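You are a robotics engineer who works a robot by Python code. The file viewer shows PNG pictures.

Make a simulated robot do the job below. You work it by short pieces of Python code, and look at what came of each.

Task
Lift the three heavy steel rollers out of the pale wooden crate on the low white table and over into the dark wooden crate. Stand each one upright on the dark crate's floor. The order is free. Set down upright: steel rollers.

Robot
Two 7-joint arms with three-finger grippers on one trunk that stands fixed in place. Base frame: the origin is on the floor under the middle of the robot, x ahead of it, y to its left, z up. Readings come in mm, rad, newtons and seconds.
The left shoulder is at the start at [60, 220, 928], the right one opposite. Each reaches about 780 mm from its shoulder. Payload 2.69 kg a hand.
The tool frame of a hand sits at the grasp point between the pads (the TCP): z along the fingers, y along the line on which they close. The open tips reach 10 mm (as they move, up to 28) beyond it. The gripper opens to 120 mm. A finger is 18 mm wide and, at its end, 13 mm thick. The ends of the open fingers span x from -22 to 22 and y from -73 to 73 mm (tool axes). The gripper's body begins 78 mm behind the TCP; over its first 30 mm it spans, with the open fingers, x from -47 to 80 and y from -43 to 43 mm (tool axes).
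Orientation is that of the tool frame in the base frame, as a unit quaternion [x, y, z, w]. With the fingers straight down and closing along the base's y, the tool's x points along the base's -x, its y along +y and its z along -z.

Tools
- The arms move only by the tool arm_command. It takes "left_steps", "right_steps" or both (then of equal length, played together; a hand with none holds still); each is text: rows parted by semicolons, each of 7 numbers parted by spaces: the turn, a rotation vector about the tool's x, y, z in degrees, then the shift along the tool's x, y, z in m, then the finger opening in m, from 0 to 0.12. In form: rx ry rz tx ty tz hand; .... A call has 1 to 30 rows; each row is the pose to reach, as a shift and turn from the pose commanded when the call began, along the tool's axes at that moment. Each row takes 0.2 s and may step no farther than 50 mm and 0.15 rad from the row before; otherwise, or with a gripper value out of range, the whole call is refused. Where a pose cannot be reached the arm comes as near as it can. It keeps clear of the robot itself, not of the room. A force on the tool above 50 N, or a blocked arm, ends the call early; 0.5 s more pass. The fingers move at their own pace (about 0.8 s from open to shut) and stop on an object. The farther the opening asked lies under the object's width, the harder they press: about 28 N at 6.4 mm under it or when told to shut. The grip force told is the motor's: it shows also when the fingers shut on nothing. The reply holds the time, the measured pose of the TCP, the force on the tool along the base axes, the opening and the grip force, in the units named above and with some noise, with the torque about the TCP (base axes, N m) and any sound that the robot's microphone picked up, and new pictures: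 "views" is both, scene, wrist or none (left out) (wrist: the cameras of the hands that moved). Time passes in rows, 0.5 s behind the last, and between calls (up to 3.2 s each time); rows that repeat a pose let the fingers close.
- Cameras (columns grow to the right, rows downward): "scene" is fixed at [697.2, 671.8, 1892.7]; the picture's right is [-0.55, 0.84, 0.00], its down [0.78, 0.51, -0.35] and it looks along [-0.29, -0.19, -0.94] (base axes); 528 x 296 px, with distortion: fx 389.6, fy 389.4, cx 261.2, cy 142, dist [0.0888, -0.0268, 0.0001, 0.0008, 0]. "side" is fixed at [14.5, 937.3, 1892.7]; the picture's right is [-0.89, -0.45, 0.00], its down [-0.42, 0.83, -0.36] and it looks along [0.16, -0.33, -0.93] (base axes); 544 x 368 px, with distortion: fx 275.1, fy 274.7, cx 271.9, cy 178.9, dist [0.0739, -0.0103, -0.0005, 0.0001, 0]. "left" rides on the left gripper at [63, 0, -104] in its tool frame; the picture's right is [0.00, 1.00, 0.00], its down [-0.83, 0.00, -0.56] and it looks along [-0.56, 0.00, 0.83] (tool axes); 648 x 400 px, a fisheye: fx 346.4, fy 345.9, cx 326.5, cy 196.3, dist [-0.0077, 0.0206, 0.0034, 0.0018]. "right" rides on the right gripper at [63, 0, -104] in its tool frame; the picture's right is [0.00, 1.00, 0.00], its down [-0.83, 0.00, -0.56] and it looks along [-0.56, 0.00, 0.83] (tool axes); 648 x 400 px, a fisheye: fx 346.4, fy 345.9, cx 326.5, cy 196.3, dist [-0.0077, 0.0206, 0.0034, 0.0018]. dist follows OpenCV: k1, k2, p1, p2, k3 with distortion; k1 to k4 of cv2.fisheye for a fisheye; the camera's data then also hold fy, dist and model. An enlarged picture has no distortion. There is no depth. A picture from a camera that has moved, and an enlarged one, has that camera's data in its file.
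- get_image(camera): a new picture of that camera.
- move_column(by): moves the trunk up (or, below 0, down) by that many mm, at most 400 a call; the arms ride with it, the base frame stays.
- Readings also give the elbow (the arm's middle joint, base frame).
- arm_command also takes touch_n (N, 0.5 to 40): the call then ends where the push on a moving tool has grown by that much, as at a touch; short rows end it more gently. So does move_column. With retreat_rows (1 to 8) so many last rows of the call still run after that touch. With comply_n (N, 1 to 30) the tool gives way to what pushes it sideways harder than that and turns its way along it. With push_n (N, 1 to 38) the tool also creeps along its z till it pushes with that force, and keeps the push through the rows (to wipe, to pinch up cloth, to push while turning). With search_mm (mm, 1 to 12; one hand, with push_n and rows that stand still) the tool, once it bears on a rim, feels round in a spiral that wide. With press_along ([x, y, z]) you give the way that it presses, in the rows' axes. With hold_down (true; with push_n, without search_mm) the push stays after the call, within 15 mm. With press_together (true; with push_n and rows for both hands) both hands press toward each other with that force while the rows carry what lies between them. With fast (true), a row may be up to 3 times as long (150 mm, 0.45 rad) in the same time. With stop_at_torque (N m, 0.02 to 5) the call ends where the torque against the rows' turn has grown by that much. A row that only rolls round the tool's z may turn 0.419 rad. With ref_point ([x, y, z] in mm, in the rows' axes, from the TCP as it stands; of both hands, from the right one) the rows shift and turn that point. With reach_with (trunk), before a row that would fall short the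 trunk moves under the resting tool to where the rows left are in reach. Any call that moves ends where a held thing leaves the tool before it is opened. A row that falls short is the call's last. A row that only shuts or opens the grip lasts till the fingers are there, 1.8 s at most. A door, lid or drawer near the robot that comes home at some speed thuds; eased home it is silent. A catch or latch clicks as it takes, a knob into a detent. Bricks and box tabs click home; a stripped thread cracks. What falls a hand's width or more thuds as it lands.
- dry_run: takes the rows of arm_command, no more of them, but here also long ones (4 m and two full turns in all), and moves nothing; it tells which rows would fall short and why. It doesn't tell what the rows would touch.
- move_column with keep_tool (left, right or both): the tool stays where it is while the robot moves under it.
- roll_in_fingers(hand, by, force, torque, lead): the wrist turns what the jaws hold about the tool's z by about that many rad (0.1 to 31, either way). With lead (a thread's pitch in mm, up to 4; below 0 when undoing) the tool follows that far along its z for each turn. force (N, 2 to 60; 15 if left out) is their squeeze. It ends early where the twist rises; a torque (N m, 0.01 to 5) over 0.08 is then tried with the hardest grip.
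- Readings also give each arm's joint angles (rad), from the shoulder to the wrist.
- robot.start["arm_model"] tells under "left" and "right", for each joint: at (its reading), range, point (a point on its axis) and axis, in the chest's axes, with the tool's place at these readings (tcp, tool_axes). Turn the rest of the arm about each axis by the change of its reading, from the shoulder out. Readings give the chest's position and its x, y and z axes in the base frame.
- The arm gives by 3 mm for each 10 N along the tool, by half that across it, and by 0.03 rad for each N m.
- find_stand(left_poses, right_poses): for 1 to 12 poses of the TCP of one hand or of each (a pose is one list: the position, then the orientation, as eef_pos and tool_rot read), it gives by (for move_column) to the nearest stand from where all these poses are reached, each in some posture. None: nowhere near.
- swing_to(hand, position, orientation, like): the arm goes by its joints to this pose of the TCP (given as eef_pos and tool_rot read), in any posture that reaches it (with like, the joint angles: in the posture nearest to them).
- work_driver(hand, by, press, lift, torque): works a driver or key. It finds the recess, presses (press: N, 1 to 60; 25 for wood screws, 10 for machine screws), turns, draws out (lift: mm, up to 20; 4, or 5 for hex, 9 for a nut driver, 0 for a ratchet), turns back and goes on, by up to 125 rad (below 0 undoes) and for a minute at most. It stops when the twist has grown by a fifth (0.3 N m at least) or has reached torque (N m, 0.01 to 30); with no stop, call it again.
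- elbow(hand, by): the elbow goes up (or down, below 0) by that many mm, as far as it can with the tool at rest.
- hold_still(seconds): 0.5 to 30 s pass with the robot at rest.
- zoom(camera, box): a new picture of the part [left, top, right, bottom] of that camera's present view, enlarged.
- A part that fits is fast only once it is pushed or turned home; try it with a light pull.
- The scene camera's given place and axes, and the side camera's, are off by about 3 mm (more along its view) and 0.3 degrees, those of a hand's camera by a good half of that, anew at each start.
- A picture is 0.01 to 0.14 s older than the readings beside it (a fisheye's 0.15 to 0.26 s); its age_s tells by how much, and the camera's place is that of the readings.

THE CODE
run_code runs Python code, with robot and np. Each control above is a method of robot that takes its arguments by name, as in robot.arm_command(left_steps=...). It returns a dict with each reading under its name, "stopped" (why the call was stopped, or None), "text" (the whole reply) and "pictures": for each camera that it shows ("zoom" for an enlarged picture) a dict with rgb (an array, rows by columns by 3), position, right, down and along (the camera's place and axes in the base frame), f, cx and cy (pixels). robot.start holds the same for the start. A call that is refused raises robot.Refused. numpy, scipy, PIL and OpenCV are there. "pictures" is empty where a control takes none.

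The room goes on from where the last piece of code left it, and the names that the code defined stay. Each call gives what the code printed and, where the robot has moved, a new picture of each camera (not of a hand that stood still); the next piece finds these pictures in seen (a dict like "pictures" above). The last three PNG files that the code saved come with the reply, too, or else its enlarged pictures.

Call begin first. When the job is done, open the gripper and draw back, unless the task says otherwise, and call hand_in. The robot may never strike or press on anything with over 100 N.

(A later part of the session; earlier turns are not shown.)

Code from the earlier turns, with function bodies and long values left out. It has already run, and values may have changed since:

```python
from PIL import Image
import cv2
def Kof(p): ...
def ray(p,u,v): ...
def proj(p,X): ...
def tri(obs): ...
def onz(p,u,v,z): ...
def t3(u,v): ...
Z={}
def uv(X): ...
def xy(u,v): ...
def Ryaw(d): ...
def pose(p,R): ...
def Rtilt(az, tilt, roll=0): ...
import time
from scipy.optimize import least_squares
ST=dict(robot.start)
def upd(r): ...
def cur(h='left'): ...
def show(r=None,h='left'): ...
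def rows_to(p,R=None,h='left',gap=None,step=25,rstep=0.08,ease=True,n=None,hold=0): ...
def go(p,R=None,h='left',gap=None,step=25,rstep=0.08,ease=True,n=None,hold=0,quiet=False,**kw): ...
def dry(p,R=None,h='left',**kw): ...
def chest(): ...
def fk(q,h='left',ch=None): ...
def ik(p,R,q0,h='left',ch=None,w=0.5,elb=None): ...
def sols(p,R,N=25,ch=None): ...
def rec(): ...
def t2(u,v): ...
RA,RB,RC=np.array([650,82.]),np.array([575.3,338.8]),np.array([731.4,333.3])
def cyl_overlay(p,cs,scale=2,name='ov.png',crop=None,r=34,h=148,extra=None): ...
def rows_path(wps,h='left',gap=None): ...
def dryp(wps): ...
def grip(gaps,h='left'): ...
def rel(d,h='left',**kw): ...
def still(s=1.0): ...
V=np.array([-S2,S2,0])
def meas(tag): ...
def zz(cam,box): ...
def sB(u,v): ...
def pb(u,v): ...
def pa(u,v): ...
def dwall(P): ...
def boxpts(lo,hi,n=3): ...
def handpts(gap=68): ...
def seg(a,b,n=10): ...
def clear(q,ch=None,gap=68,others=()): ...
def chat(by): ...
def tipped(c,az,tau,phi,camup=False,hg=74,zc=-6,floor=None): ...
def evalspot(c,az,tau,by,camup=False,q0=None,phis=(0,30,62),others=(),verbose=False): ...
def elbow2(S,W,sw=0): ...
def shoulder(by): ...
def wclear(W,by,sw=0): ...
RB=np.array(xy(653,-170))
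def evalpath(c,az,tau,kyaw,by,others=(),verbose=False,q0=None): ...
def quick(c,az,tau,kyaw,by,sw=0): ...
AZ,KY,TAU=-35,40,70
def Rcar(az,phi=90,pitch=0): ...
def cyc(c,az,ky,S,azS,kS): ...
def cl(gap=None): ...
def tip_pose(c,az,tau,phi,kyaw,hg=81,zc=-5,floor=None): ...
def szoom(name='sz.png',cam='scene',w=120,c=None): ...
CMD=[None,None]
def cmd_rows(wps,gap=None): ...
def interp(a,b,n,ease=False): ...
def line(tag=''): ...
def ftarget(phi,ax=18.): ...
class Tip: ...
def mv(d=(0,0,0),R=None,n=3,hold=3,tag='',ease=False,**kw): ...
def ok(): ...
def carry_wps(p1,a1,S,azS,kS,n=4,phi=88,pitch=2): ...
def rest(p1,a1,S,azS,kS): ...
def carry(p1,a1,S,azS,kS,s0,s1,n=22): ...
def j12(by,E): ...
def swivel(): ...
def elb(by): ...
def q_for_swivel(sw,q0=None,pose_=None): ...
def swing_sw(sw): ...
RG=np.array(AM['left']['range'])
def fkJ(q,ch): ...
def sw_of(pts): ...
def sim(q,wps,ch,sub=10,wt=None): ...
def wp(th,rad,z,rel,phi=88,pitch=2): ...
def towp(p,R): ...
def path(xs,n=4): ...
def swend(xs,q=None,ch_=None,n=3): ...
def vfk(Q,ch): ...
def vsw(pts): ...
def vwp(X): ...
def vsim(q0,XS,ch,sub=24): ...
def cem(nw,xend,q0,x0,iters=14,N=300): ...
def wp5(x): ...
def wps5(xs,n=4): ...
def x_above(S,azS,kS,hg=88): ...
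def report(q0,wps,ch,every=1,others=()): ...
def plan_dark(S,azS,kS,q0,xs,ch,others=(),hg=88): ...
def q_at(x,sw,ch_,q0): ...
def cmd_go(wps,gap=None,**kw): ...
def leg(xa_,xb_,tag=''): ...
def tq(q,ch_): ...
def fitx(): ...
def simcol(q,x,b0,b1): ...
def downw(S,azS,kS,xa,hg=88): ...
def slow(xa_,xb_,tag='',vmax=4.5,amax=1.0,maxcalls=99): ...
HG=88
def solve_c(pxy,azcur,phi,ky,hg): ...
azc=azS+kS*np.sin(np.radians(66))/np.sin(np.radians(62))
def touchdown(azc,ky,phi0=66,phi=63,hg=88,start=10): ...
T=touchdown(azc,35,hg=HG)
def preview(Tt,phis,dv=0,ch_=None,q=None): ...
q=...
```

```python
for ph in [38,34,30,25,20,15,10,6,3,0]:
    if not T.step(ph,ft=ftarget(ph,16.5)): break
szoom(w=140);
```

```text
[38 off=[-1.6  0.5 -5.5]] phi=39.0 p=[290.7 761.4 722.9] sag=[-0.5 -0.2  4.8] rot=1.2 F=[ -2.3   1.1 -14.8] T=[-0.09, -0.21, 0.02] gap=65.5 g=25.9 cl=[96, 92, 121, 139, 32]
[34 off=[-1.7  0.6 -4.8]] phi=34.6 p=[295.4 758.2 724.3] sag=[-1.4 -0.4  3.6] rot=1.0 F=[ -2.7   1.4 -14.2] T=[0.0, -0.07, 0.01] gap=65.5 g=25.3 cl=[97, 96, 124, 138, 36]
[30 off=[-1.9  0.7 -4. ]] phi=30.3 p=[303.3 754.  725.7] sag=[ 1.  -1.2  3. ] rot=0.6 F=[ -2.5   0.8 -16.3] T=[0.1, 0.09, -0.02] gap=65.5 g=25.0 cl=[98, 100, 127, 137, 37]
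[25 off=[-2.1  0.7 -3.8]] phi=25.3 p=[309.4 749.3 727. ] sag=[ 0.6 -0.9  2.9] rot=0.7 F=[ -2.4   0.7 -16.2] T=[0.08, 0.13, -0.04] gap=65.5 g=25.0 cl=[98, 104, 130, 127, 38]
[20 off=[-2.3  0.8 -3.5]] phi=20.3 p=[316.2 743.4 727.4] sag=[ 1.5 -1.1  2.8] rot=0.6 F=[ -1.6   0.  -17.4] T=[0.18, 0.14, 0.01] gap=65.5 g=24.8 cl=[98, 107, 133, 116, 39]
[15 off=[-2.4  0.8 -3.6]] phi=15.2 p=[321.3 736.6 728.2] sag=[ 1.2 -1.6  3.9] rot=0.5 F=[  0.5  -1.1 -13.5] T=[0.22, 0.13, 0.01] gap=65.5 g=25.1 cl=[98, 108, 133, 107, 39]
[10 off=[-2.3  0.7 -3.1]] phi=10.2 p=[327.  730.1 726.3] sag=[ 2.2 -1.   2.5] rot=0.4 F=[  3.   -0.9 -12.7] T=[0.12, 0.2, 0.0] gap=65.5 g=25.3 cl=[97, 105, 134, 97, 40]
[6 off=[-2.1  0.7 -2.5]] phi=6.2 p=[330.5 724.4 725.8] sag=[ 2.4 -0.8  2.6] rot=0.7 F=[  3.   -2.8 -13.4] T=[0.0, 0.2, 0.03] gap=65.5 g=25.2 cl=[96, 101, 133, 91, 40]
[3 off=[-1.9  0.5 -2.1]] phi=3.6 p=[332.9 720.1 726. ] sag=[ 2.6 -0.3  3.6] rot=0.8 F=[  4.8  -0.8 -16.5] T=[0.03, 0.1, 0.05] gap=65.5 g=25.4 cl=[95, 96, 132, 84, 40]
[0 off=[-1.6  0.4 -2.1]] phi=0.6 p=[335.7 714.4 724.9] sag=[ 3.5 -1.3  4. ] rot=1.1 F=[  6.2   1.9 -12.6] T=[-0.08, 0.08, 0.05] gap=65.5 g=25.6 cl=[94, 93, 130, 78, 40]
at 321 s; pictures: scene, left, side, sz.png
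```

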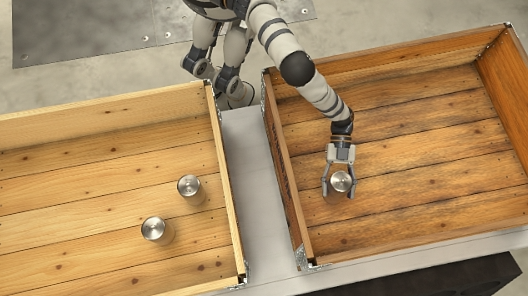

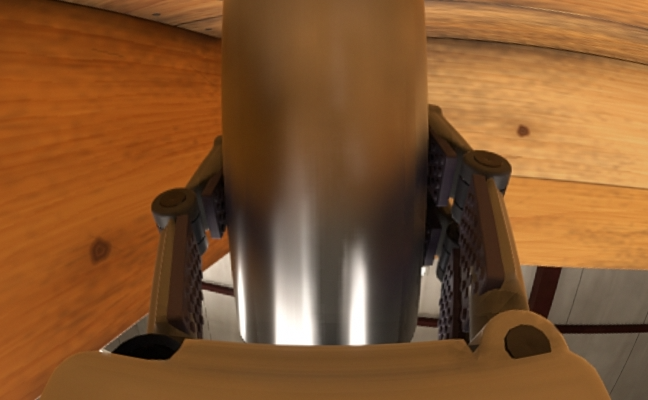

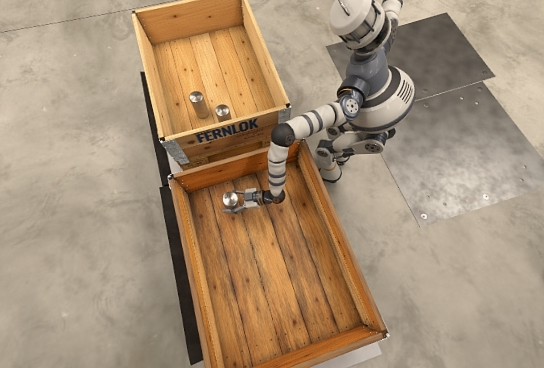

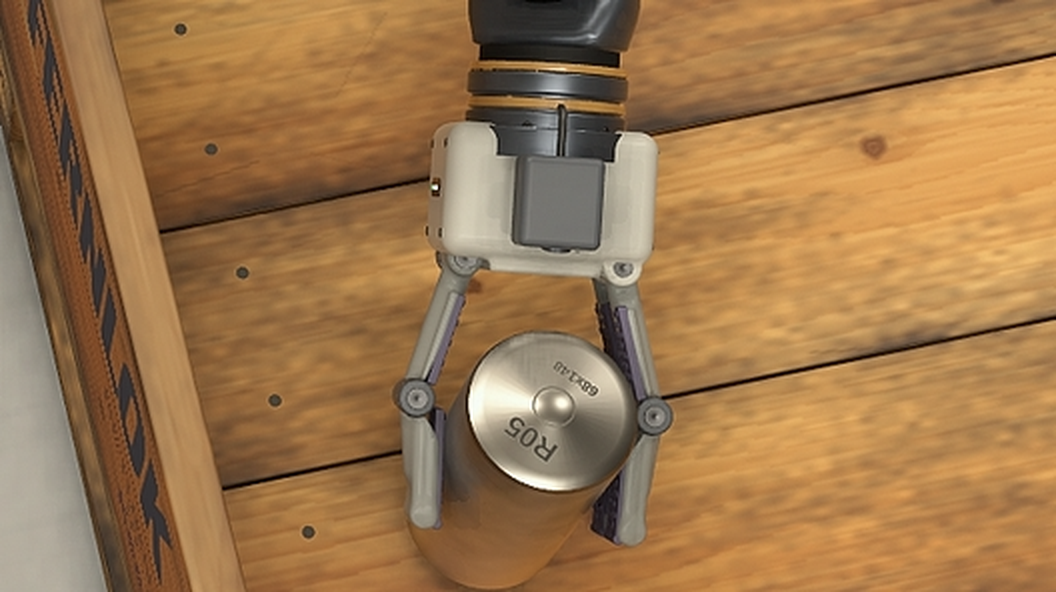

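```python
def release(Tt):
    for i in range(4):
        Tt.step(0,ft=-2)
        F=np.array(ST['left_contact_force'])
        if abs(F[2]+2)<3 and np.hypot(F[0],F[1])<4: break
    cmd_go([tuple(CMD)]*2,gap=0.062); cmd_go([tuple(CMD)]*3,gap=0.072); line('open1')
    cmd_go([tuple(CMD)]*2,gap=0.09); cmd_go([tuple(CMD)]*3,gap=0.115); line('open2')
release(T)
mv([0,0,40],n=6,ease=True,tag='up',touch_n=6)
if not ST['stopped']: mv([0,0,75],n=8,ease=True,tag='up')
zA=szoom(w=140)
```

```text
[0 off=[-1.2  0.5 -3.6]] phi=0.5 p=[336.3 716.4 724.8] sag=[3.7 0.6 5.4] rot=1.0 F=[  6.2   2.4 -11.9] T=[-0.05, 0.12, 0.02] gap=65.5 g=25.6 cl=[94, 93, 129, 77, 39]
[0 off=[-0.7  0.7 -5.1]] phi=0.3 p=[337.8 715.3 723.5] sag=[ 4.7 -0.7  5.6] rot=0.9 F=[ 7.1  2.8 -8.7] T=[0.01, 0.2, 0.0] gap=65.5 g=25.6 cl=[93, 92, 129, 77, 39]
[0 off=[-0.2  0.9 -6.1]] phi=0.2 p=[339.8 715.9 724.2] sag=[ 6.2 -0.3  7.3] rot=1.1 F=[ 8.4  4.4 -6.2] T=[0.1, 0.17, -0.04] gap=65.5 g=25.1 cl=[93, 92, 129, 77, 38]
[0 off=[ 0.4  1.2 -6.8]] phi=0.1 p=[339.4 716.8 723.5] sag=[5.3 0.3 7.3] rot=1.2 F=[ 8.3  1.6 -7.7] T=[0.12, 0.2, 0.0] gap=65.5 g=25.6 cl=[92, 92, 129, 76, 37]
open1 phi=-0.3 p=[340.7 718.3 723.7] sag=[6.6 1.8 7.5] rot=0.8 F=[ 0.  -1.  -0.7] T=[0.01, 0.01, 0.0] gap=71.7 g=0.0 cl=[93, 93, 130, 76, 38]
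open2 phi=-0.2 p=[341.1 718.1 723.8] sag=[7.  1.6 7.6] rot=0.7 F=[-0.1 -0.4  0.1] T=[-0.01, -0.02, -0.02] gap=114.9 g=0.1 cl=[93, 93, 130, 54, 39]
up phi=-0.2 p=[335.5 716.5 755.4] sag=[ 1.4  0.  -0.8] rot=0.7 F=[-0.1 -0.3  0.1] T=[-0.02, 0.02, 0.04] gap=114.9 g=0.2 cl=[103, 105, 133, 58, 70]
up phi=-0.2 p=[334.7 716.8 831.1] sag=[ 0.6  0.3 -0.1] rot=0.7 F=[-0.1  1.   0.8] T=[-0.01, 0.01, 0.04] gap=114.9 g=0.0 cl=[112, 129, 137, 58, 147]
at 337 s; pictures: scene, left, side, sz.png
```

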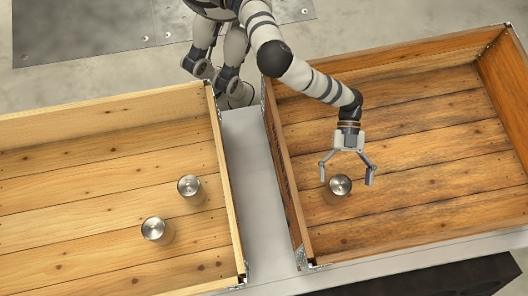

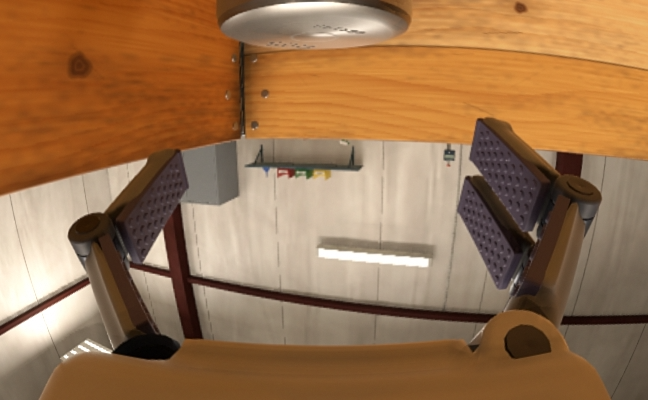

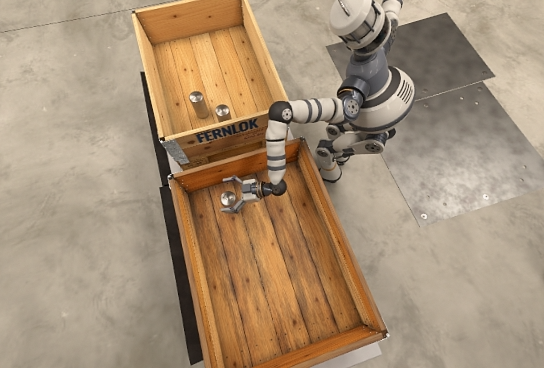

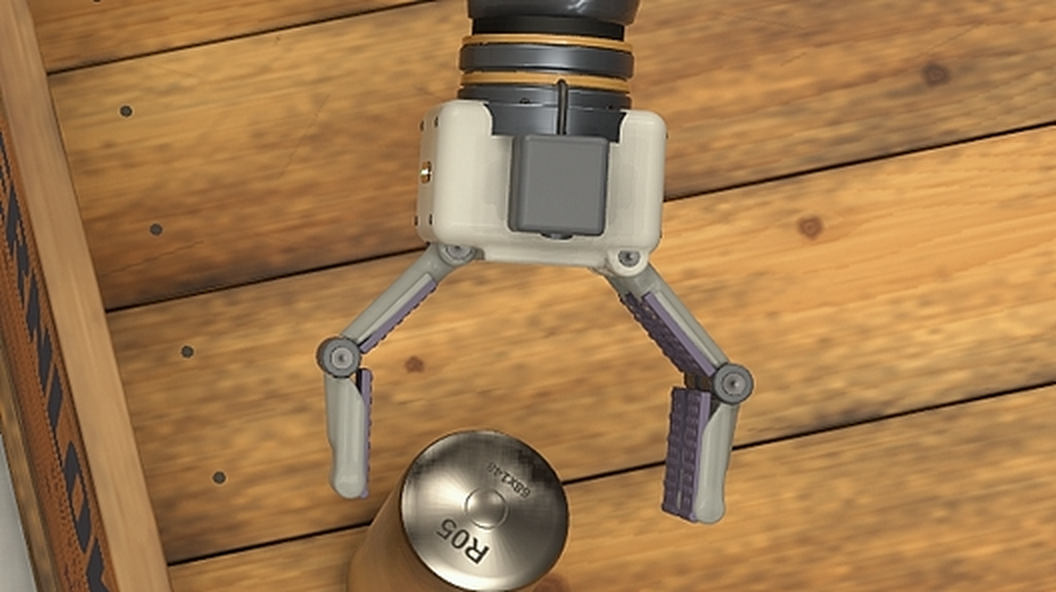

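```python
XA,e=tri([(zA,*t2(485,507)),(seen['side'],228,199)]); print('A now',XA,uv(XA),e); DA=XA[:2]
sB_=robot.zoom(camera='scene',box=[149,160,229,205])['pictures']['zoom']
OTH=[DA,RC]
def fast(wps,step=35,rstep=6.0,gap=None,tag='',**kw):
    pts=[]; a=(CMD[0].copy(),CMD[1])
    for b in wps:
        b=(np.array(b[0],float),b[1])
        n=int(max(1,np.ceil(max(np.linalg.norm(b[0]-a[0])/step,np.degrees((a[1].inv()*b[1]).magnitude())/rstep)))); pts+=interp(a,b,n); a=b
    for i in range(0,len(pts),28):
        ch_=pts[i:i+28]; r=cmd_go(ch_+[ch_[-1]]*(1 if i+28>=len(pts) else 0),gap=gap,**kw); line(tag); print('    sw',swivel(),ST['left_joint angles'],ST['left_elbow'],ST['trunk travel left (down, up)'])
        if r['stopped']: return False
    return True
RgD=Rtilt(35,50)
w=[([335,717,935],CMD[1]),([480,600,935],Rtilt(35,65)),([590,440,920],Rtilt(35,55)),([*RB,880],RgD)]
print(robot.dry_run(left_steps=cmd_rows(w))['text'])
qq=report(ST['left_joint angles'],w+[([*RB,735],RgD),([*xy(612,-280),735],Rtilt(22,50)),([*xy(585,-420),735],Rtilt(0,50))],chest(),others=[RC])
```

```text
A now [334.1 711.5 780. ] [739.4 266.9] [1.8, 1.8]
left hand would fall short: row 4 (row 4: the arm would meet the robot's body; short by 7.0 mm and 0.0 rad; another posture of the arm reaches the last pose; with reach_with the robot looks for a place from which the rows are in reach)
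   [2.77, 0.48, -1.5, 1.72, -0.91, 1.37, 1.16] sw -47.8 [335. 717. 935.] [127, 193, 183, 113, 252, 480]
   [2.65, -0.07, -1.28, 1.87, -0.81, 0.92, 1.43] sw -55.3 [480. 600. 935.] [136, 146, 113, 57, 261, 307]
   [2.76, -0.39, -0.93, 1.7, -1.39, 0.43, 2.15] sw -51.3 [590. 440. 920.] [139, 164, 119, 48, 252, 144]
   [2.97, -0.4, -0.48, 1.8, -2.14, 0.11, 2.86] sw -34.4 [581.7 342.8 879.6] [139, 152, 111, 49, 210, 105]
   [2.7, -0.09, -0.16, 1.78, -2.32, -0.43, 2.9] sw -10.4 [581.9 341.5 735. ] [137, 37, 38, 36, 66, 66]
   [2.65, -0.26, -0.1, 1.61, -2.25, -0.32, 2.82] sw -13.4 [630.7 234.8 735. ] [139, 51, 55, 97, 66, 62]
   [2.45, -0.34, -0.15, 1.13, -2.32, -0.03, 2.69] sw -15.4 [710.6 116.7 735. ] [130, 53, 63, 94, 66, 130]
at 337 s; pictures: scene, side, 407_zoom.png
```

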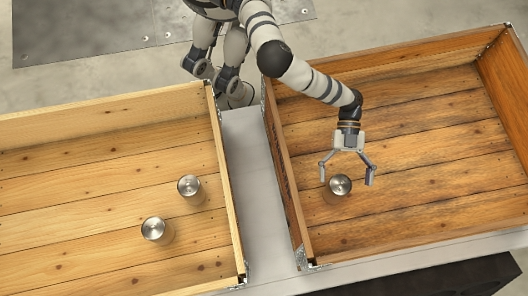

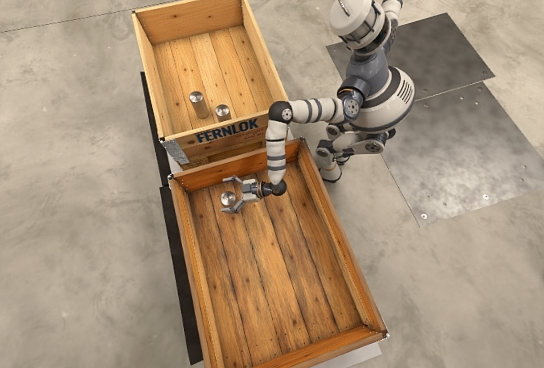

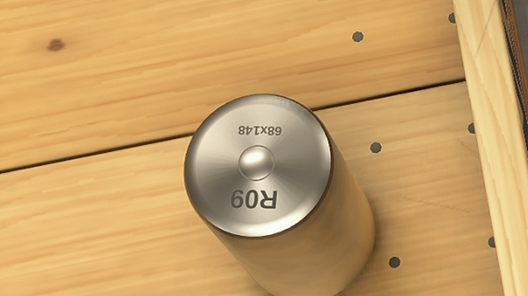

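```python
RB=onz(sB_,256.5,163,783)[:2]; print('B',RB,uv(RB), 'earlier',onz(Z['B'],*t2(452,234),783))
OTH=[DA,RB,RC]
fast([([335,717,925],CMD[1]),([540,540,925],Rtilt(30,72))],tag='back')
elb(120)
fast([([630,370,900],Rtilt(15,72))],tag='back')
elb(60)
w=[([*(RB+[5,0]),870],Rtilt(15,32)),([*RB,850],Rtilt(35,32))]
print(robot.dry_run(left_steps=cmd_rows(w))['text'])
qq=report(ST['left_joint angles'],w+[([*RB,735],Rtilt(35,32)),([*xy(605,-280),735],Rtilt(20,32)),([*xy(548,-420),735],Rtilt(0,32))],chest(),others=[RC])
```

```text
B [580.6 340.6] [ 651.4 -169.7] earlier [575.2 337.6 783. ]
back phi=-0.4 p=[540.8 538.4 923.7] sag=[ 0.8 -1.6 -1.3] rot=0.6 F=[ 0.2 -1.  -0.4] T=[-0.04, 0.02, 0.01] gap=114.9 g=0.0 cl=[138, 120, 109, 62, 236, 165]
    sw -59.3 [2.541, -0.222, -1.175, 1.899, -0.48, 0.916, 1.3] [318.5, 181.9, 1084.1] [-330.0, 108.0]
elb phi=-0.4 p=[540.5 538.9 923.7] sag=[ 0.5 -1.1 -1.3] rot=0.7 F=[ 0.6  0.8 -0.1] T=[-0.01, -0.03, 0.0] gap=114.9 g=0.1 cl=[141, 119, 108, 62, 236, 165]
    sw -23.3 [2.943, 0.065, -0.745, 1.901, -0.354, 0.696, 0.627] [256.4, 260.3, 1166.9] [-330.0, 108.0] None ['left hand out of reach, approached as far as the arm can: row 1', 'stops so far: 3, the hardest at 55 N']
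back phi=-0.6 p=[630.  368.9 898.1] sag=[ 0.  -1.1 -1.9] rot=0.8 F=[-0.4  0.6 -0.1] T=[0.0, 0.02, 0.0] gap=114.9 g=0.0 cl=[142, 83, 73, 31, 211, 65]
    sw -32.3 [2.808, -0.248, -0.567, 1.845, -0.243, 0.7, 0.723] [279.8, 164.7, 1135.6] [-330.0, 108.0]
elb phi=-0.6 p=[629.2 369.6 897.7] sag=[-0.8 -0.4 -2.3] rot=0.9 F=[-0.3  0.2 -0.4] T=[-0.02, -0.01, 0.02] gap=114.9 g=0.1 cl=[142, 83, 73, 31, 211, 65]
    sw -15.3 [2.909, -0.045, -0.361, 1.845, -0.101, 0.658, 0.33] [268.9, 213.1, 1159.4] [-330.0, 108.0] None ['left hand out of reach, approached as far as the arm can: row 1', 'stops so far: 3, the hardest at 55 N']
every row is in reach
   [2.87, -0.27, -0.66, 1.56, -2.08, 0.66, 2.45] sw -35.9 [585.6 340.6 870.1] [142, 179, 120, 55, 201, 109]
   [2.78, -0.39, -0.7, 1.55, -2.23, 0.61, 3.0] sw -43.5 [580.7 340.6 850. ] [142, 170, 113, 47, 181, 87]
   [2.61, -0.29, -0.53, 1.58, -2.1, 0.3, 2.88] sw -34.5 [580.6 340.6 735. ] [141, 72, 48, 40, 66, 71]
   [2.59, -0.39, -0.42, 1.41, -2.3, 0.34, 3.0] sw -31.9 [625.8 229.8 735. ] [142, 101, 114, 103, 66, 68]
   [2.45, -0.39, -0.34, 1.01, -2.5, 0.48, 3.0] sw -26.3 [678.7 115.  733.7] [135, 86, 94, 81, 64, 132]
at 344 s; pictures: scene, left, side
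```

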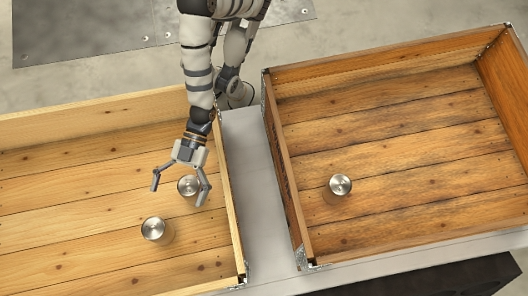

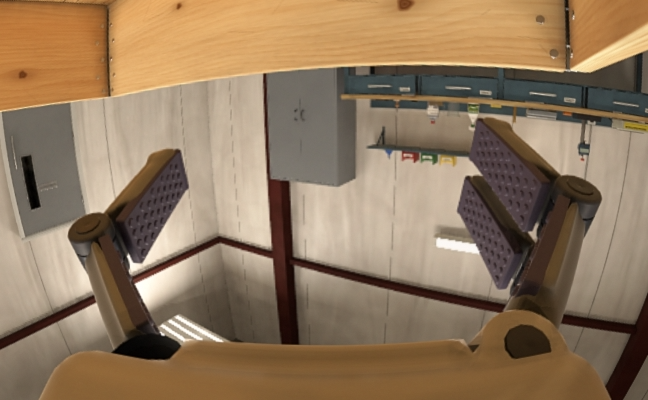

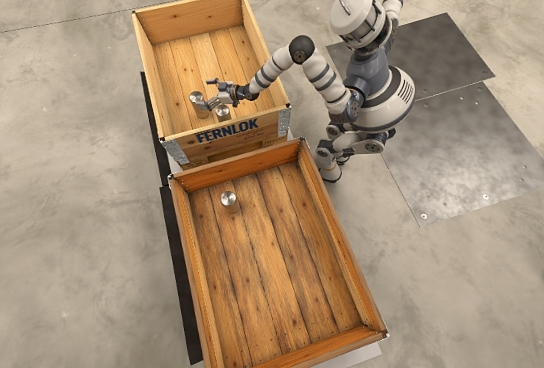

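```python
def q_pose(p,R,sw,q0,ch_=None):
    ch_=chest() if ch_ is None else ch_; M0=R.as_matrix(); p=np.array(p,float)
    def f(q):
        t,M,pts,J=fkJ(q,ch_)
        return np.array([*(t-p),*(cv2.Rodrigues(M@M0.T)[0].ravel()*300),vsw(pts[None])[0]-sw])
    s=least_squares(f,q0); return s.x,np.abs(s.fun).max()
def swing(p,R,sw,q0,minc=25):
    q2,e=q_pose(p,R,sw,np.array(q0,float)); q=np.array(ST['left_joint angles']); print('like',q2.round(2).tolist(),round(e,2))
    cs=[min(clear(q+(q2-q)*t,gap=ST['left_finger_gap'],others=OTH).values()) for t in np.linspace(0,1,11)]; print(cs)
    if min(cs)<minc or e>1 or (q2>RG[:,1]).any() or (q2<RG[:,0]).any(): print('not done'); return False
    r=upd(robot.swing_to(hand='left',position=[float(a) for a in p],orientation=[float(a) for a in R.as_quat()],like=[float(a) for a in q2]))
    CMD[:]=cur() if r['stopped'] else [np.array(p,float),R]
    line('swing'); print('    sw',swivel(),ST['left_joint angles'],ST['left_elbow'],ST['trunk travel left (down, up)'],ST['stopped']); return True
RgD=Rtilt(35,32)
if swing([*(RB+[8,-8]),875],RgD,-10,[2.9,-0.1,-0.3,1.5,0.4,-0.7,0]):
    qq=report(ST['left_joint angles'],[([*RB,735],RgD),([*xy(605,-280),735],Rtilt(20,32)),([*xy(548,-420),735],Rtilt(0,32))],chest(),others=[RC])
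```

```text
like [2.98, -0.05, -0.22, 1.48, -0.18, -0.54, 0.64] 0.0
[31, 37, 44, 51, 51, 50, 51, 51, 46, 41, 35]
not done
at 344 s; pictures: none, as the robot has not moved
```

```python
if swing([*(RB+[12,-12]),860],RgD,-14,[2.9,-0.1,-0.3,1.5,0.0,-0.7,0.4]):
    qq=report(ST['left_joint angles'],[([*RB,735],RgD),([*xy(605,-280),735],Rtilt(20,32)),([*xy(548,-420),735],Rtilt(0,32))],chest(),others=[RC])
```

```text
like [2.94, -0.1, -0.26, 1.48, -0.06, -0.51, 0.58] 0.0
[31, 36, 42, 48, 47, 46, 46, 47, 43, 42, 41]
swing phi=0.2 p=[591.9 327.4 860.5] sag=[-0.7 -1.2  0.5] rot=0.2 F=[ 0.5 -0.1 -0.2] T=[-0.02, -0.01, 0.01] gap=114.9 g=0.0 cl=[141, 187, 132, 41, 192, 44]
    sw -14.0 [2.941, -0.098, -0.26, 1.478, -0.065, -0.511, 0.578] [260.8, 199.2, 1165.0] [-330.0, 108.0] None
   [2.7, -0.1, -0.29, 1.58, -0.05, -0.17, 0.63] sw -16.5 [580.6 340.6 735. ] [140, 72, 48, 40, 66, 71]
   [2.65, -0.2, -0.15, 1.41, -0.09, -0.25, 0.57] sw -13.3 [625.8 229.8 735. ] [140, 108, 114, 103, 66, 68]
   [2.43, -0.26, 0.03, 0.9, -0.16, -0.5, 0.39] sw -3.6 [684.5  90.5 735. ] [128, 82, 81, 67, 66, 156]
at 345 s; pictures: scene, left, side
```

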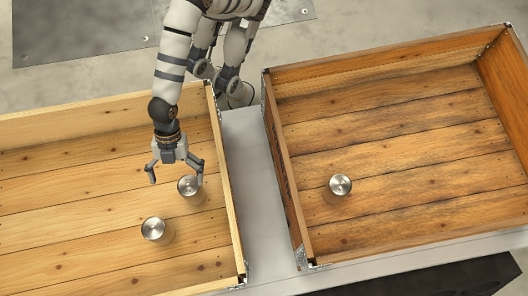

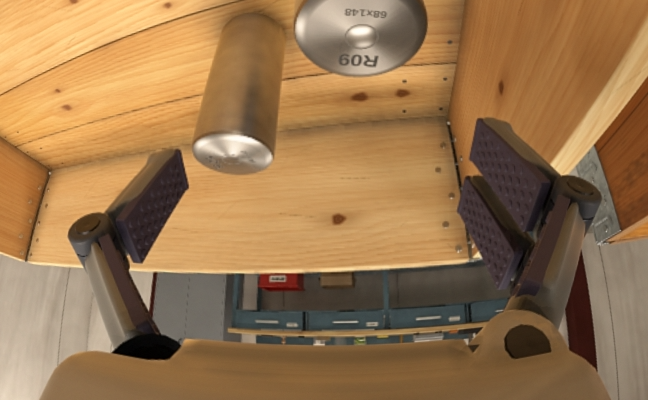

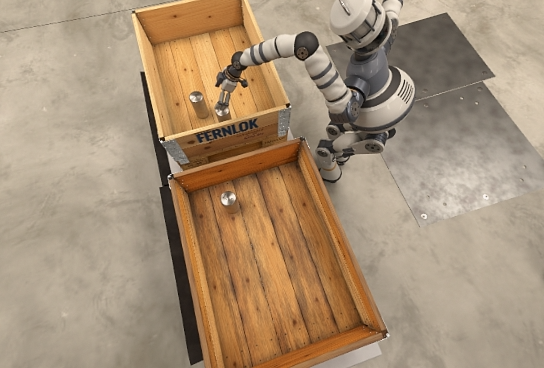

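```python
L=robot.get_image(camera='left')['pictures']['left']
print(tri([(sB_,256.5,163),(L,361,36)]))
RB=np.array([581.7,341.3]); OTH=[DA,RC]; RgD=Rtilt(38,30)
fast([([*RB,845],RgD),([*RB,805],RgD)],step=15,rstep=3,gap=0.105,tag='dn')
fast([([*RB,735],RgD)],step=10,tag='dn',touch_n=5)
L=robot.get_image(camera='left')['pictures']['left']
cyl_overlay(L,[[*RB,779]],scale=2,r=34,h=146,extra=[cur()[0]])
```

```text
(array([581.2, 340.4, 783.7]), [0.7, 0.7])
dn phi=-0.0 p=[583.  342.2 804.5] sag=[ 1.3  0.9 -0.5] rot=0.2 F=[-0.3  0.7  0.1] T=[0.01, 0.0, 0.0] gap=104.9 g=0.0 cl=[141, 138, 85, 26, 137, 60]
    sw -14.9 [2.843, -0.086, -0.283, 1.517, -0.044, -0.421, 0.616] [281.0, 202.6, 1144.2] [-330.0, 108.0]
dn phi=0.1 p=[582.  341.  735.6] sag=[ 0.3 -0.3  0.6] rot=0.2 F=[ 0.3 -0.7  0. ] T=[-0.01, 0.01, 0.0] gap=104.9 g=0.0 cl=[139, 81, 54, 25, 67, 61]
    sw -16.7 [2.684, -0.094, -0.293, 1.522, -0.024, -0.267, 0.649] [307.6, 198.4, 1105.9] [-330.0, 108.0]
at 350 s; pictures: scene, left, side, ov.png
```

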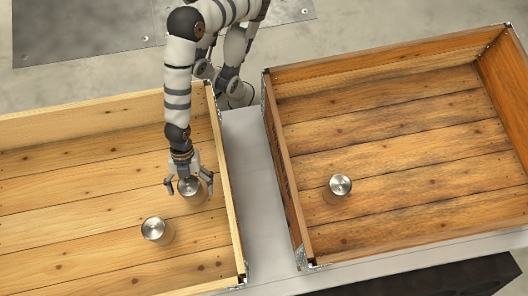

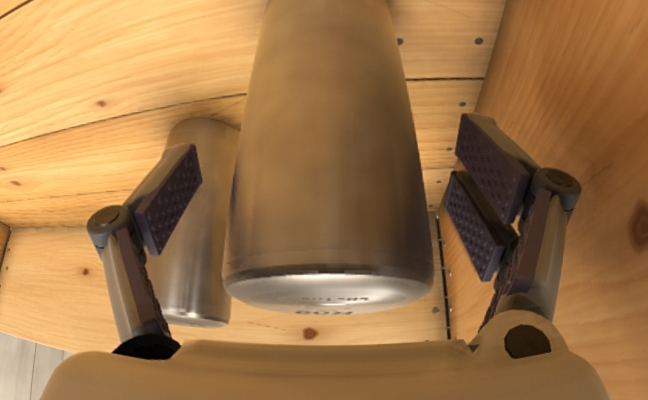

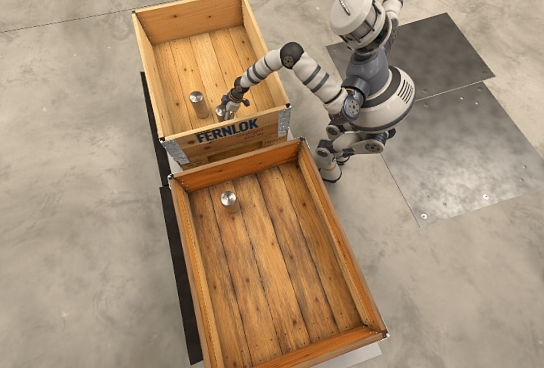

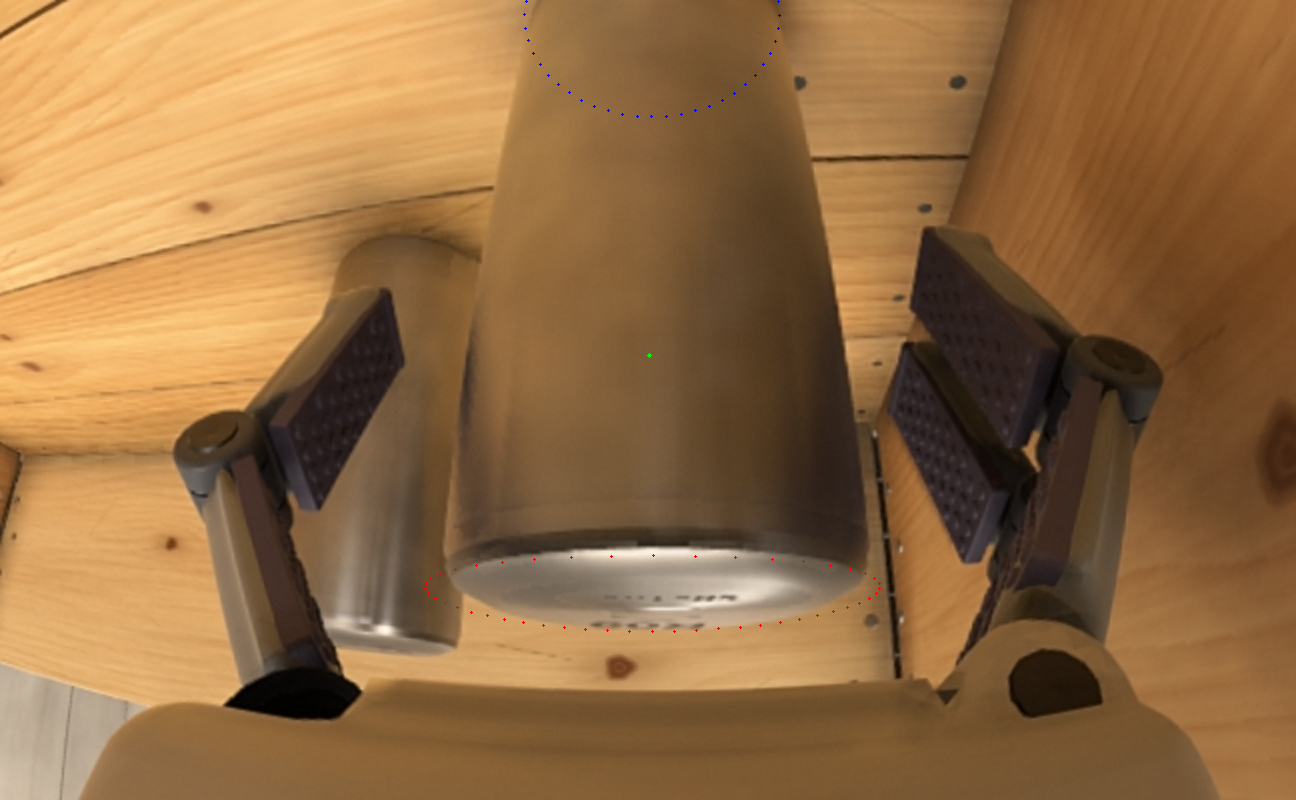

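```python
grip([0.09,0.08,0.072,0.066,0.06,0.05,0,0,0])
zoff=[0.]; z0=CMD[0][2]
def drag(uvs,az,n=10,ft=-14,tau=30):
    F=np.array(ST['left_contact_force']); zoff[0]+=np.clip(0.2*(F[2]-ft),-2.5,2.5)
    tgt=(np.array([*xy(*uvs),z0+zoff[0]]),Rtilt(az,tau))
    r=cmd_go(interp(CMD,tgt,n,True)+[tgt]*3); c=line(f'drag {uvs}'); return not r['stopped'] and min(c.values())>12
u0,v0=uv(CMD[0])
drag((u0,v0),38,2); drag((u0,v0),38,2)
Ld0=robot.get_image(camera='left')['pictures']['left']
for uvs,az in [((643,-190),36),((633,-215),32),((621,-245),27)]:
    if not drag(uvs,az): break
Ld1=robot.get_image(camera='left')['pictures']['left']
Image.fromarray(np.hstack([x['rgb'][:340,170:480] for x in (Ld0,Ld1)])).resize((1240,680),Image.LANCZOS).save('cmp.png')
szoom(w=140);
```

```text
t=352.9 stop=None p=[582.3 341.3 735.6] uv=[ 653.1 -170.4] z=[0.392, 0.309, -0.867] y=[-0.618, 0.786, 0.001]
   F=[-1.5, 2.4, -0.4] T=[-0.16, -0.13, -0.17] gap=67.2 grip=27.1 q=[2.684, -0.094, -0.295, 1.522, -0.024, -0.269, 0.651] elb=[307.6, 198.4, 1105.9] chest=[37.8, 0.3, 967.6] trav=[-330.0, 108.0]
   >> ["left joints allow a turn about the tool's z of: [4.538, -2.793]", 'stops so far: 3, the hardest at 55 N']
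drag (np.float64(652.6595590351834), np.float64(-169.98847019724607)) phi=-0.1 p=[582.3 341.3 735.6] sag=[ 0.6  0.  -1.9] rot=0.3 F=[-2.1  3.  -4.8] T=[0.12, 0.01, 0.08] gap=67.2 g=27.3 cl=[139, 81, 53, 43, 67, 68]
drag (np.float64(652.6595590351834), np.float64(-169.98847019724607)) phi=-0.2 p=[582.4 341.3 735.6] sag=[ 0.7  0.  -3.7] rot=0.5 F=[-2.6  2.  -8.8] T=[-0.01, 0.0, 0.01] gap=67.2 g=27.0 cl=[137, 79, 52, 42, 65, 69]
drag (643, -190) phi=-0.4 p=[587.8 323.5 735.6] sag=[-1.2  3.2 -4.8] rot=0.6 F=[ -2.3   7.2 -10.7] T=[0.0, -0.02, -0.06] gap=67.2 g=27.2 cl=[138, 91, 68, 59, 65, 69]
drag (633, -215) phi=-0.5 p=[598.1 300.6 736. ] sag=[-1.5  5.  -5. ] rot=0.8 F=[ -3.7   8.8 -10.7] T=[0.14, 0.04, 0.04] gap=67.2 g=26.8 cl=[138, 104, 88, 78, 66, 76]
drag (621, -245) phi=-0.2 p=[611.1 269.7 736.1] sag=[-1.3  3.8 -5.6] rot=0.5 F=[ -3.8   8.8 -10.3] T=[0.03, 0.08, 0.06] gap=66.7 g=27.1 cl=[138, 121, 112, 100, 66, 75]
at 363 s; pictures: scene, left, side, cmp.png, sz.png
```

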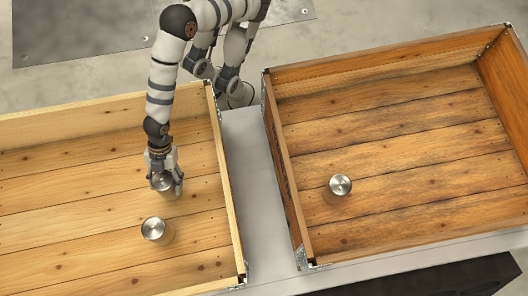

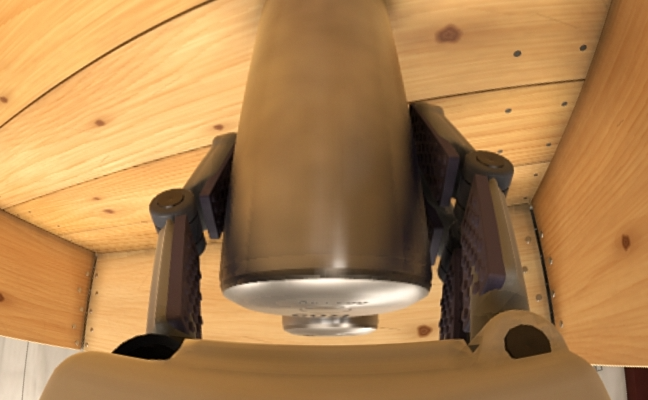

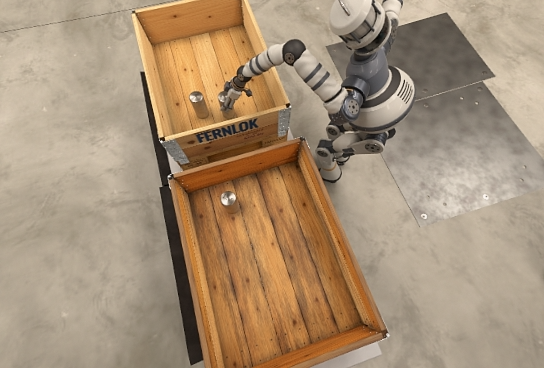

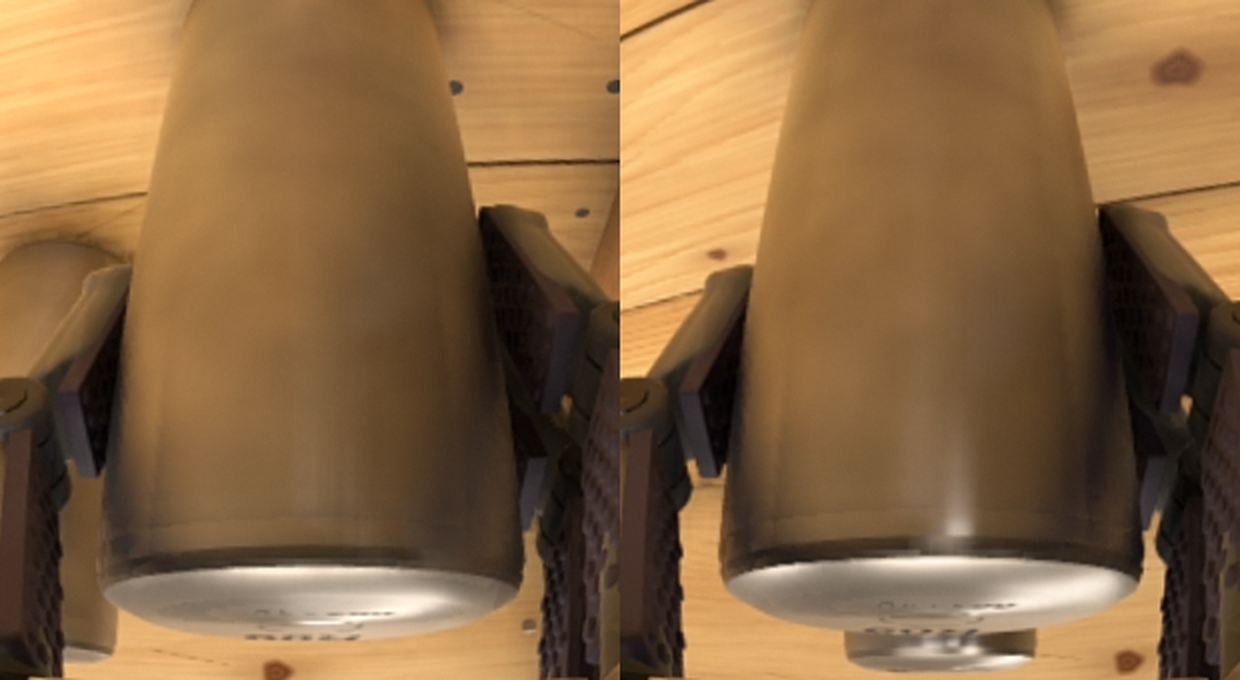

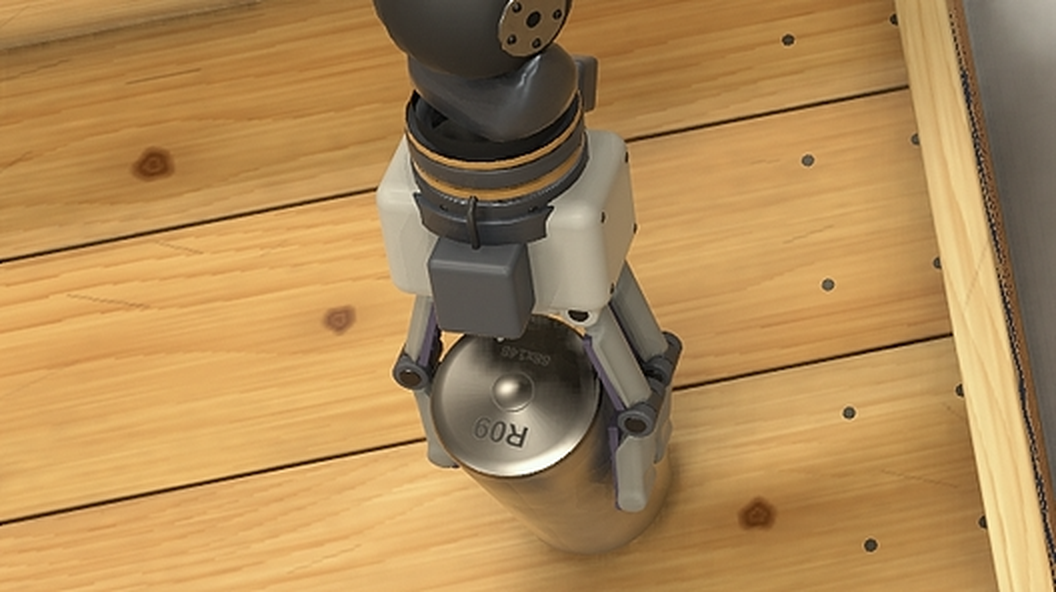

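```python
def pick_wps(c,az,ky,hg=81):
    w=[tip_pose(c,az,TAU,ph,ky,hg=hg) for ph in (20,40,52,61)]
    a1=az+ky*np.sin(np.radians(61))/np.sin(np.radians(62)); p1=w[-1][0]
    w+=[(p1+[0,0,20],Rcar(a1,68,0.5)),(p1+[0,0,80],Rcar(a1,88,2)),(np.array([*p1[:2],930]),Rcar(a1,88,2))]
    return w
def plan_pick(c,az,ky,sw,by,others,verbose=False):
    ch_=chat(by); p,R=tip_pose(c,az,TAU,0,ky); q,e=q_pose(p,R,sw,np.array([2.3,0,0,1.3,0,0.8,0]),ch_)
    if e>1 or q[1]<-0.35: return -99,None,None
    qq=[q]+sim(q,pick_wps(c,az,ky),ch_,sub=5)
    cs=[clear(k,ch_,others=others,gap=120 if i==0 else 68) for i,k in enumerate(qq)]
    if verbose:
        for k,c_ in zip(qq,cs): print('    ',k.round(2).tolist(),sw_of(fkJ(k,ch_)[2]),list(c_.values()))
    return min(min(v for k,v in c_.items() if k!='floor') for c_ in cs),sw_of(fkJ(qq[-1],ch_)[2]),round(float(min(k[3] for k in qq)),2)
t0=time.time()
for nm,cands,azs,oth in [('B',[(548,-420),(570,-410),(530,-430)],[-45,-35,-25],[RC]),('C',[tuple(uv(RC).round(0))],[15,25,35,45],[])]:
    out=[]
    for c in cands:
        for az in azs:
            for ky in [25,35,45]:
                for sw in [-10,-20,-30]:
                    r_=plan_pick(xy(*c),az,ky,sw,30,oth); out.append((r_[0],c,az,ky,sw,*r_[1:]))
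    out.sort(key=lambda r:-r[0])
    for o in out[:8]: print(nm,o)
print(time.time()-t0)
```

```text
B (32, (530, -430), -45, 45, -30, 5.6, 1.07)
B (29, (548, -420), -35, 45, -20, 17.4, 1.2)
B (28, (570, -410), -35, 45, -30, 6.8, 1.14)
B (28, (530, -430), -35, 45, -10, 27.4, 1.23)
B (26, (548, -420), -45, 45, -30, 5.5, 1.02)
B (26, (530, -430), -45, 45, -20, 16.6, 1.07)
B (25, (570, -410), -25, 35, -30, 7.5, 1.24)
B (25, (570, -410), -25, 45, -10, 26.5, 1.26)
C (29, (np.float64(753.0), np.float64(-281.0)), 35, 25, -20, -16.7, 0.79)
C (28, (np.float64(753.0), np.float64(-281.0)), 35, 35, -10, -8.9, 0.79)
C (27, (np.float64(753.0), np.float64(-281.0)), 15, 45, -30, -18.0, 1.02)
C (27, (np.float64(753.0), np.float64(-281.0)), 25, 45, -20, -10.3, 0.92)
C (26, (np.float64(753.0), np.float64(-281.0)), 25, 45, -10, 4.1, 0.92)
C (25, (np.float64(753.0), np.float64(-281.0)), 25, 35, -30, -11.7, 0.96)
C (20, (np.float64(753.0), np.float64(-281.0)), 35, 25, -10, -0.1, 0.79)
C (18, (np.float64(753.0), np.float64(-281.0)), 15, 45, -20, -1.6, 1.02)
19.025014877319336
at 363 s; pictures: none, as the robot has not moved
```

```python
good=True
for uvs,az in [((608,-280),22),((595,-315),17),((581,-350),12),((566,-385),7),((548,-423),2)]:
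    good=drag(uvs,az,12)
    if not good: break
print(swivel(),ST['left_joint angles'])
if good:
    drag((549,-420),2,3,ft=-2); drag((549,-419),2,3,ft=-2)
    cmd_go([tuple(CMD)]*2,gap=0.064); cmd_go([tuple(CMD)]*3,gap=0.074); line('open1'); cmd_go([tuple(CMD)]*3,gap=0.11); line('open2')
    pB=cur()[0].copy()
    mv([0,0,40],n=6,ease=True,tag='up',touch_n=6)
    if not ST['stopped']: mv([-20,0,60],n=8,ease=True,tag='up')
zB=szoom(w=140,c=[*pB[:2],780])
```

```text
drag (608, -280) phi=-0.6 p=[626.3 237.5 738. ] sag=[-1.6  5.6 -4.4] rot=0.6 F=[ -3.8   9.8 -10.4] T=[0.07, 0.06, -0.01] gap=66.7 g=26.2 cl=[138, 117, 124, 109, 67, 68]
drag (595, -315) phi=-0.3 p=[642.9 200.8 738.3] sag=[-0.6  2.8 -4.9] rot=0.6 F=[ -3.4   8.9 -12.1] T=[0.01, 0.1, -0.01] gap=66.7 g=26.4 cl=[137, 111, 116, 99, 66, 69]
drag (581, -350) phi=-0.3 p=[656.7 167.5 737.6] sag=[-1.6  4.2 -5.9] rot=0.8 F=[ -4.1   7.8 -12.2] T=[0.05, 0.13, -0.01] gap=66.7 g=26.7 cl=[137, 104, 108, 89, 68, 87]
drag (566, -385) phi=-0.5 p=[670.2 132.  738.6] sag=[-2.3  4.  -5.3] rot=0.8 F=[ -2.8   9.9 -11.3] T=[0.1, 0.14, -0.06] gap=66.7 g=26.2 cl=[135, 97, 98, 79, 67, 115]
drag (548, -423) phi=0.1 p=[685.5  90.1 738.3] sag=[-1.1  1.7 -6.1] rot=0.6 F=[ -2.    6.  -13.2] T=[-0.01, 0.09, -0.21] gap=66.7 g=26.6 cl=[120, 87, 87, 67, 68, 155]
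-5.2 [2.4, -0.271, -0.002, 0.791, -0.106, -0.618, 0.387]
drag (549, -420) phi=0.3 p=[685.5  90.1 738.3] sag=[ 0.3 -1.1 -3.9] rot=0.5 F=[ -1.9  -0.4 -10.6] T=[0.03, 0.18, 0.1] gap=66.7 g=25.8 cl=[120, 87, 86, 67, 67, 155]
drag (549, -419) phi=0.1 p=[685.4  90.1 738.3] sag=[ 0.9 -1.8 -2.2] rot=0.3 F=[ -0.6  -2.6 -10. ] T=[0.06, 0.13, 0.09] gap=66.7 g=26.1 cl=[122, 89, 87, 68, 69, 154]
open1 phi=0.2 p=[685.6  90.1 738.2] sag=[ 1.1 -1.8 -2.3] rot=0.4 F=[0.1 0.2 0. ] T=[0.05, 0.02, 0.01] gap=73.6 g=0.0 cl=[121, 89, 88, 68, 69, 151]
open2 phi=0.2 p=[685.5  90.  738. ] sag=[ 1.  -1.9 -2.5] rot=0.4 F=[ 0.3  0.4 -0.7] T=[-0.01, 0.0, -0.05] gap=109.6 g=0.1 cl=[121, 89, 88, 68, 69, 133]
up phi=-0.1 p=[685.2  90.5 780. ] sag=[ 0.7 -1.4 -0.5] rot=0.2 F=[-0.4 -0.3 -1. ] T=[0.0, -0.01, -0.01] gap=109.6 g=0.1 cl=[137, 121, 103, 68, 112, 131]
up phi=-0.1 p=[664.   92.3 841.1] sag=[-0.5  0.4  0.6] rot=0.2 F=[0.2 0.6 0.3] T=[-0.02, -0.01, -0.04] gap=109.6 g=0.0 cl=[141, 167, 126, 76, 172, 143]
at 390 s; pictures: scene, left, side, sz.png
```

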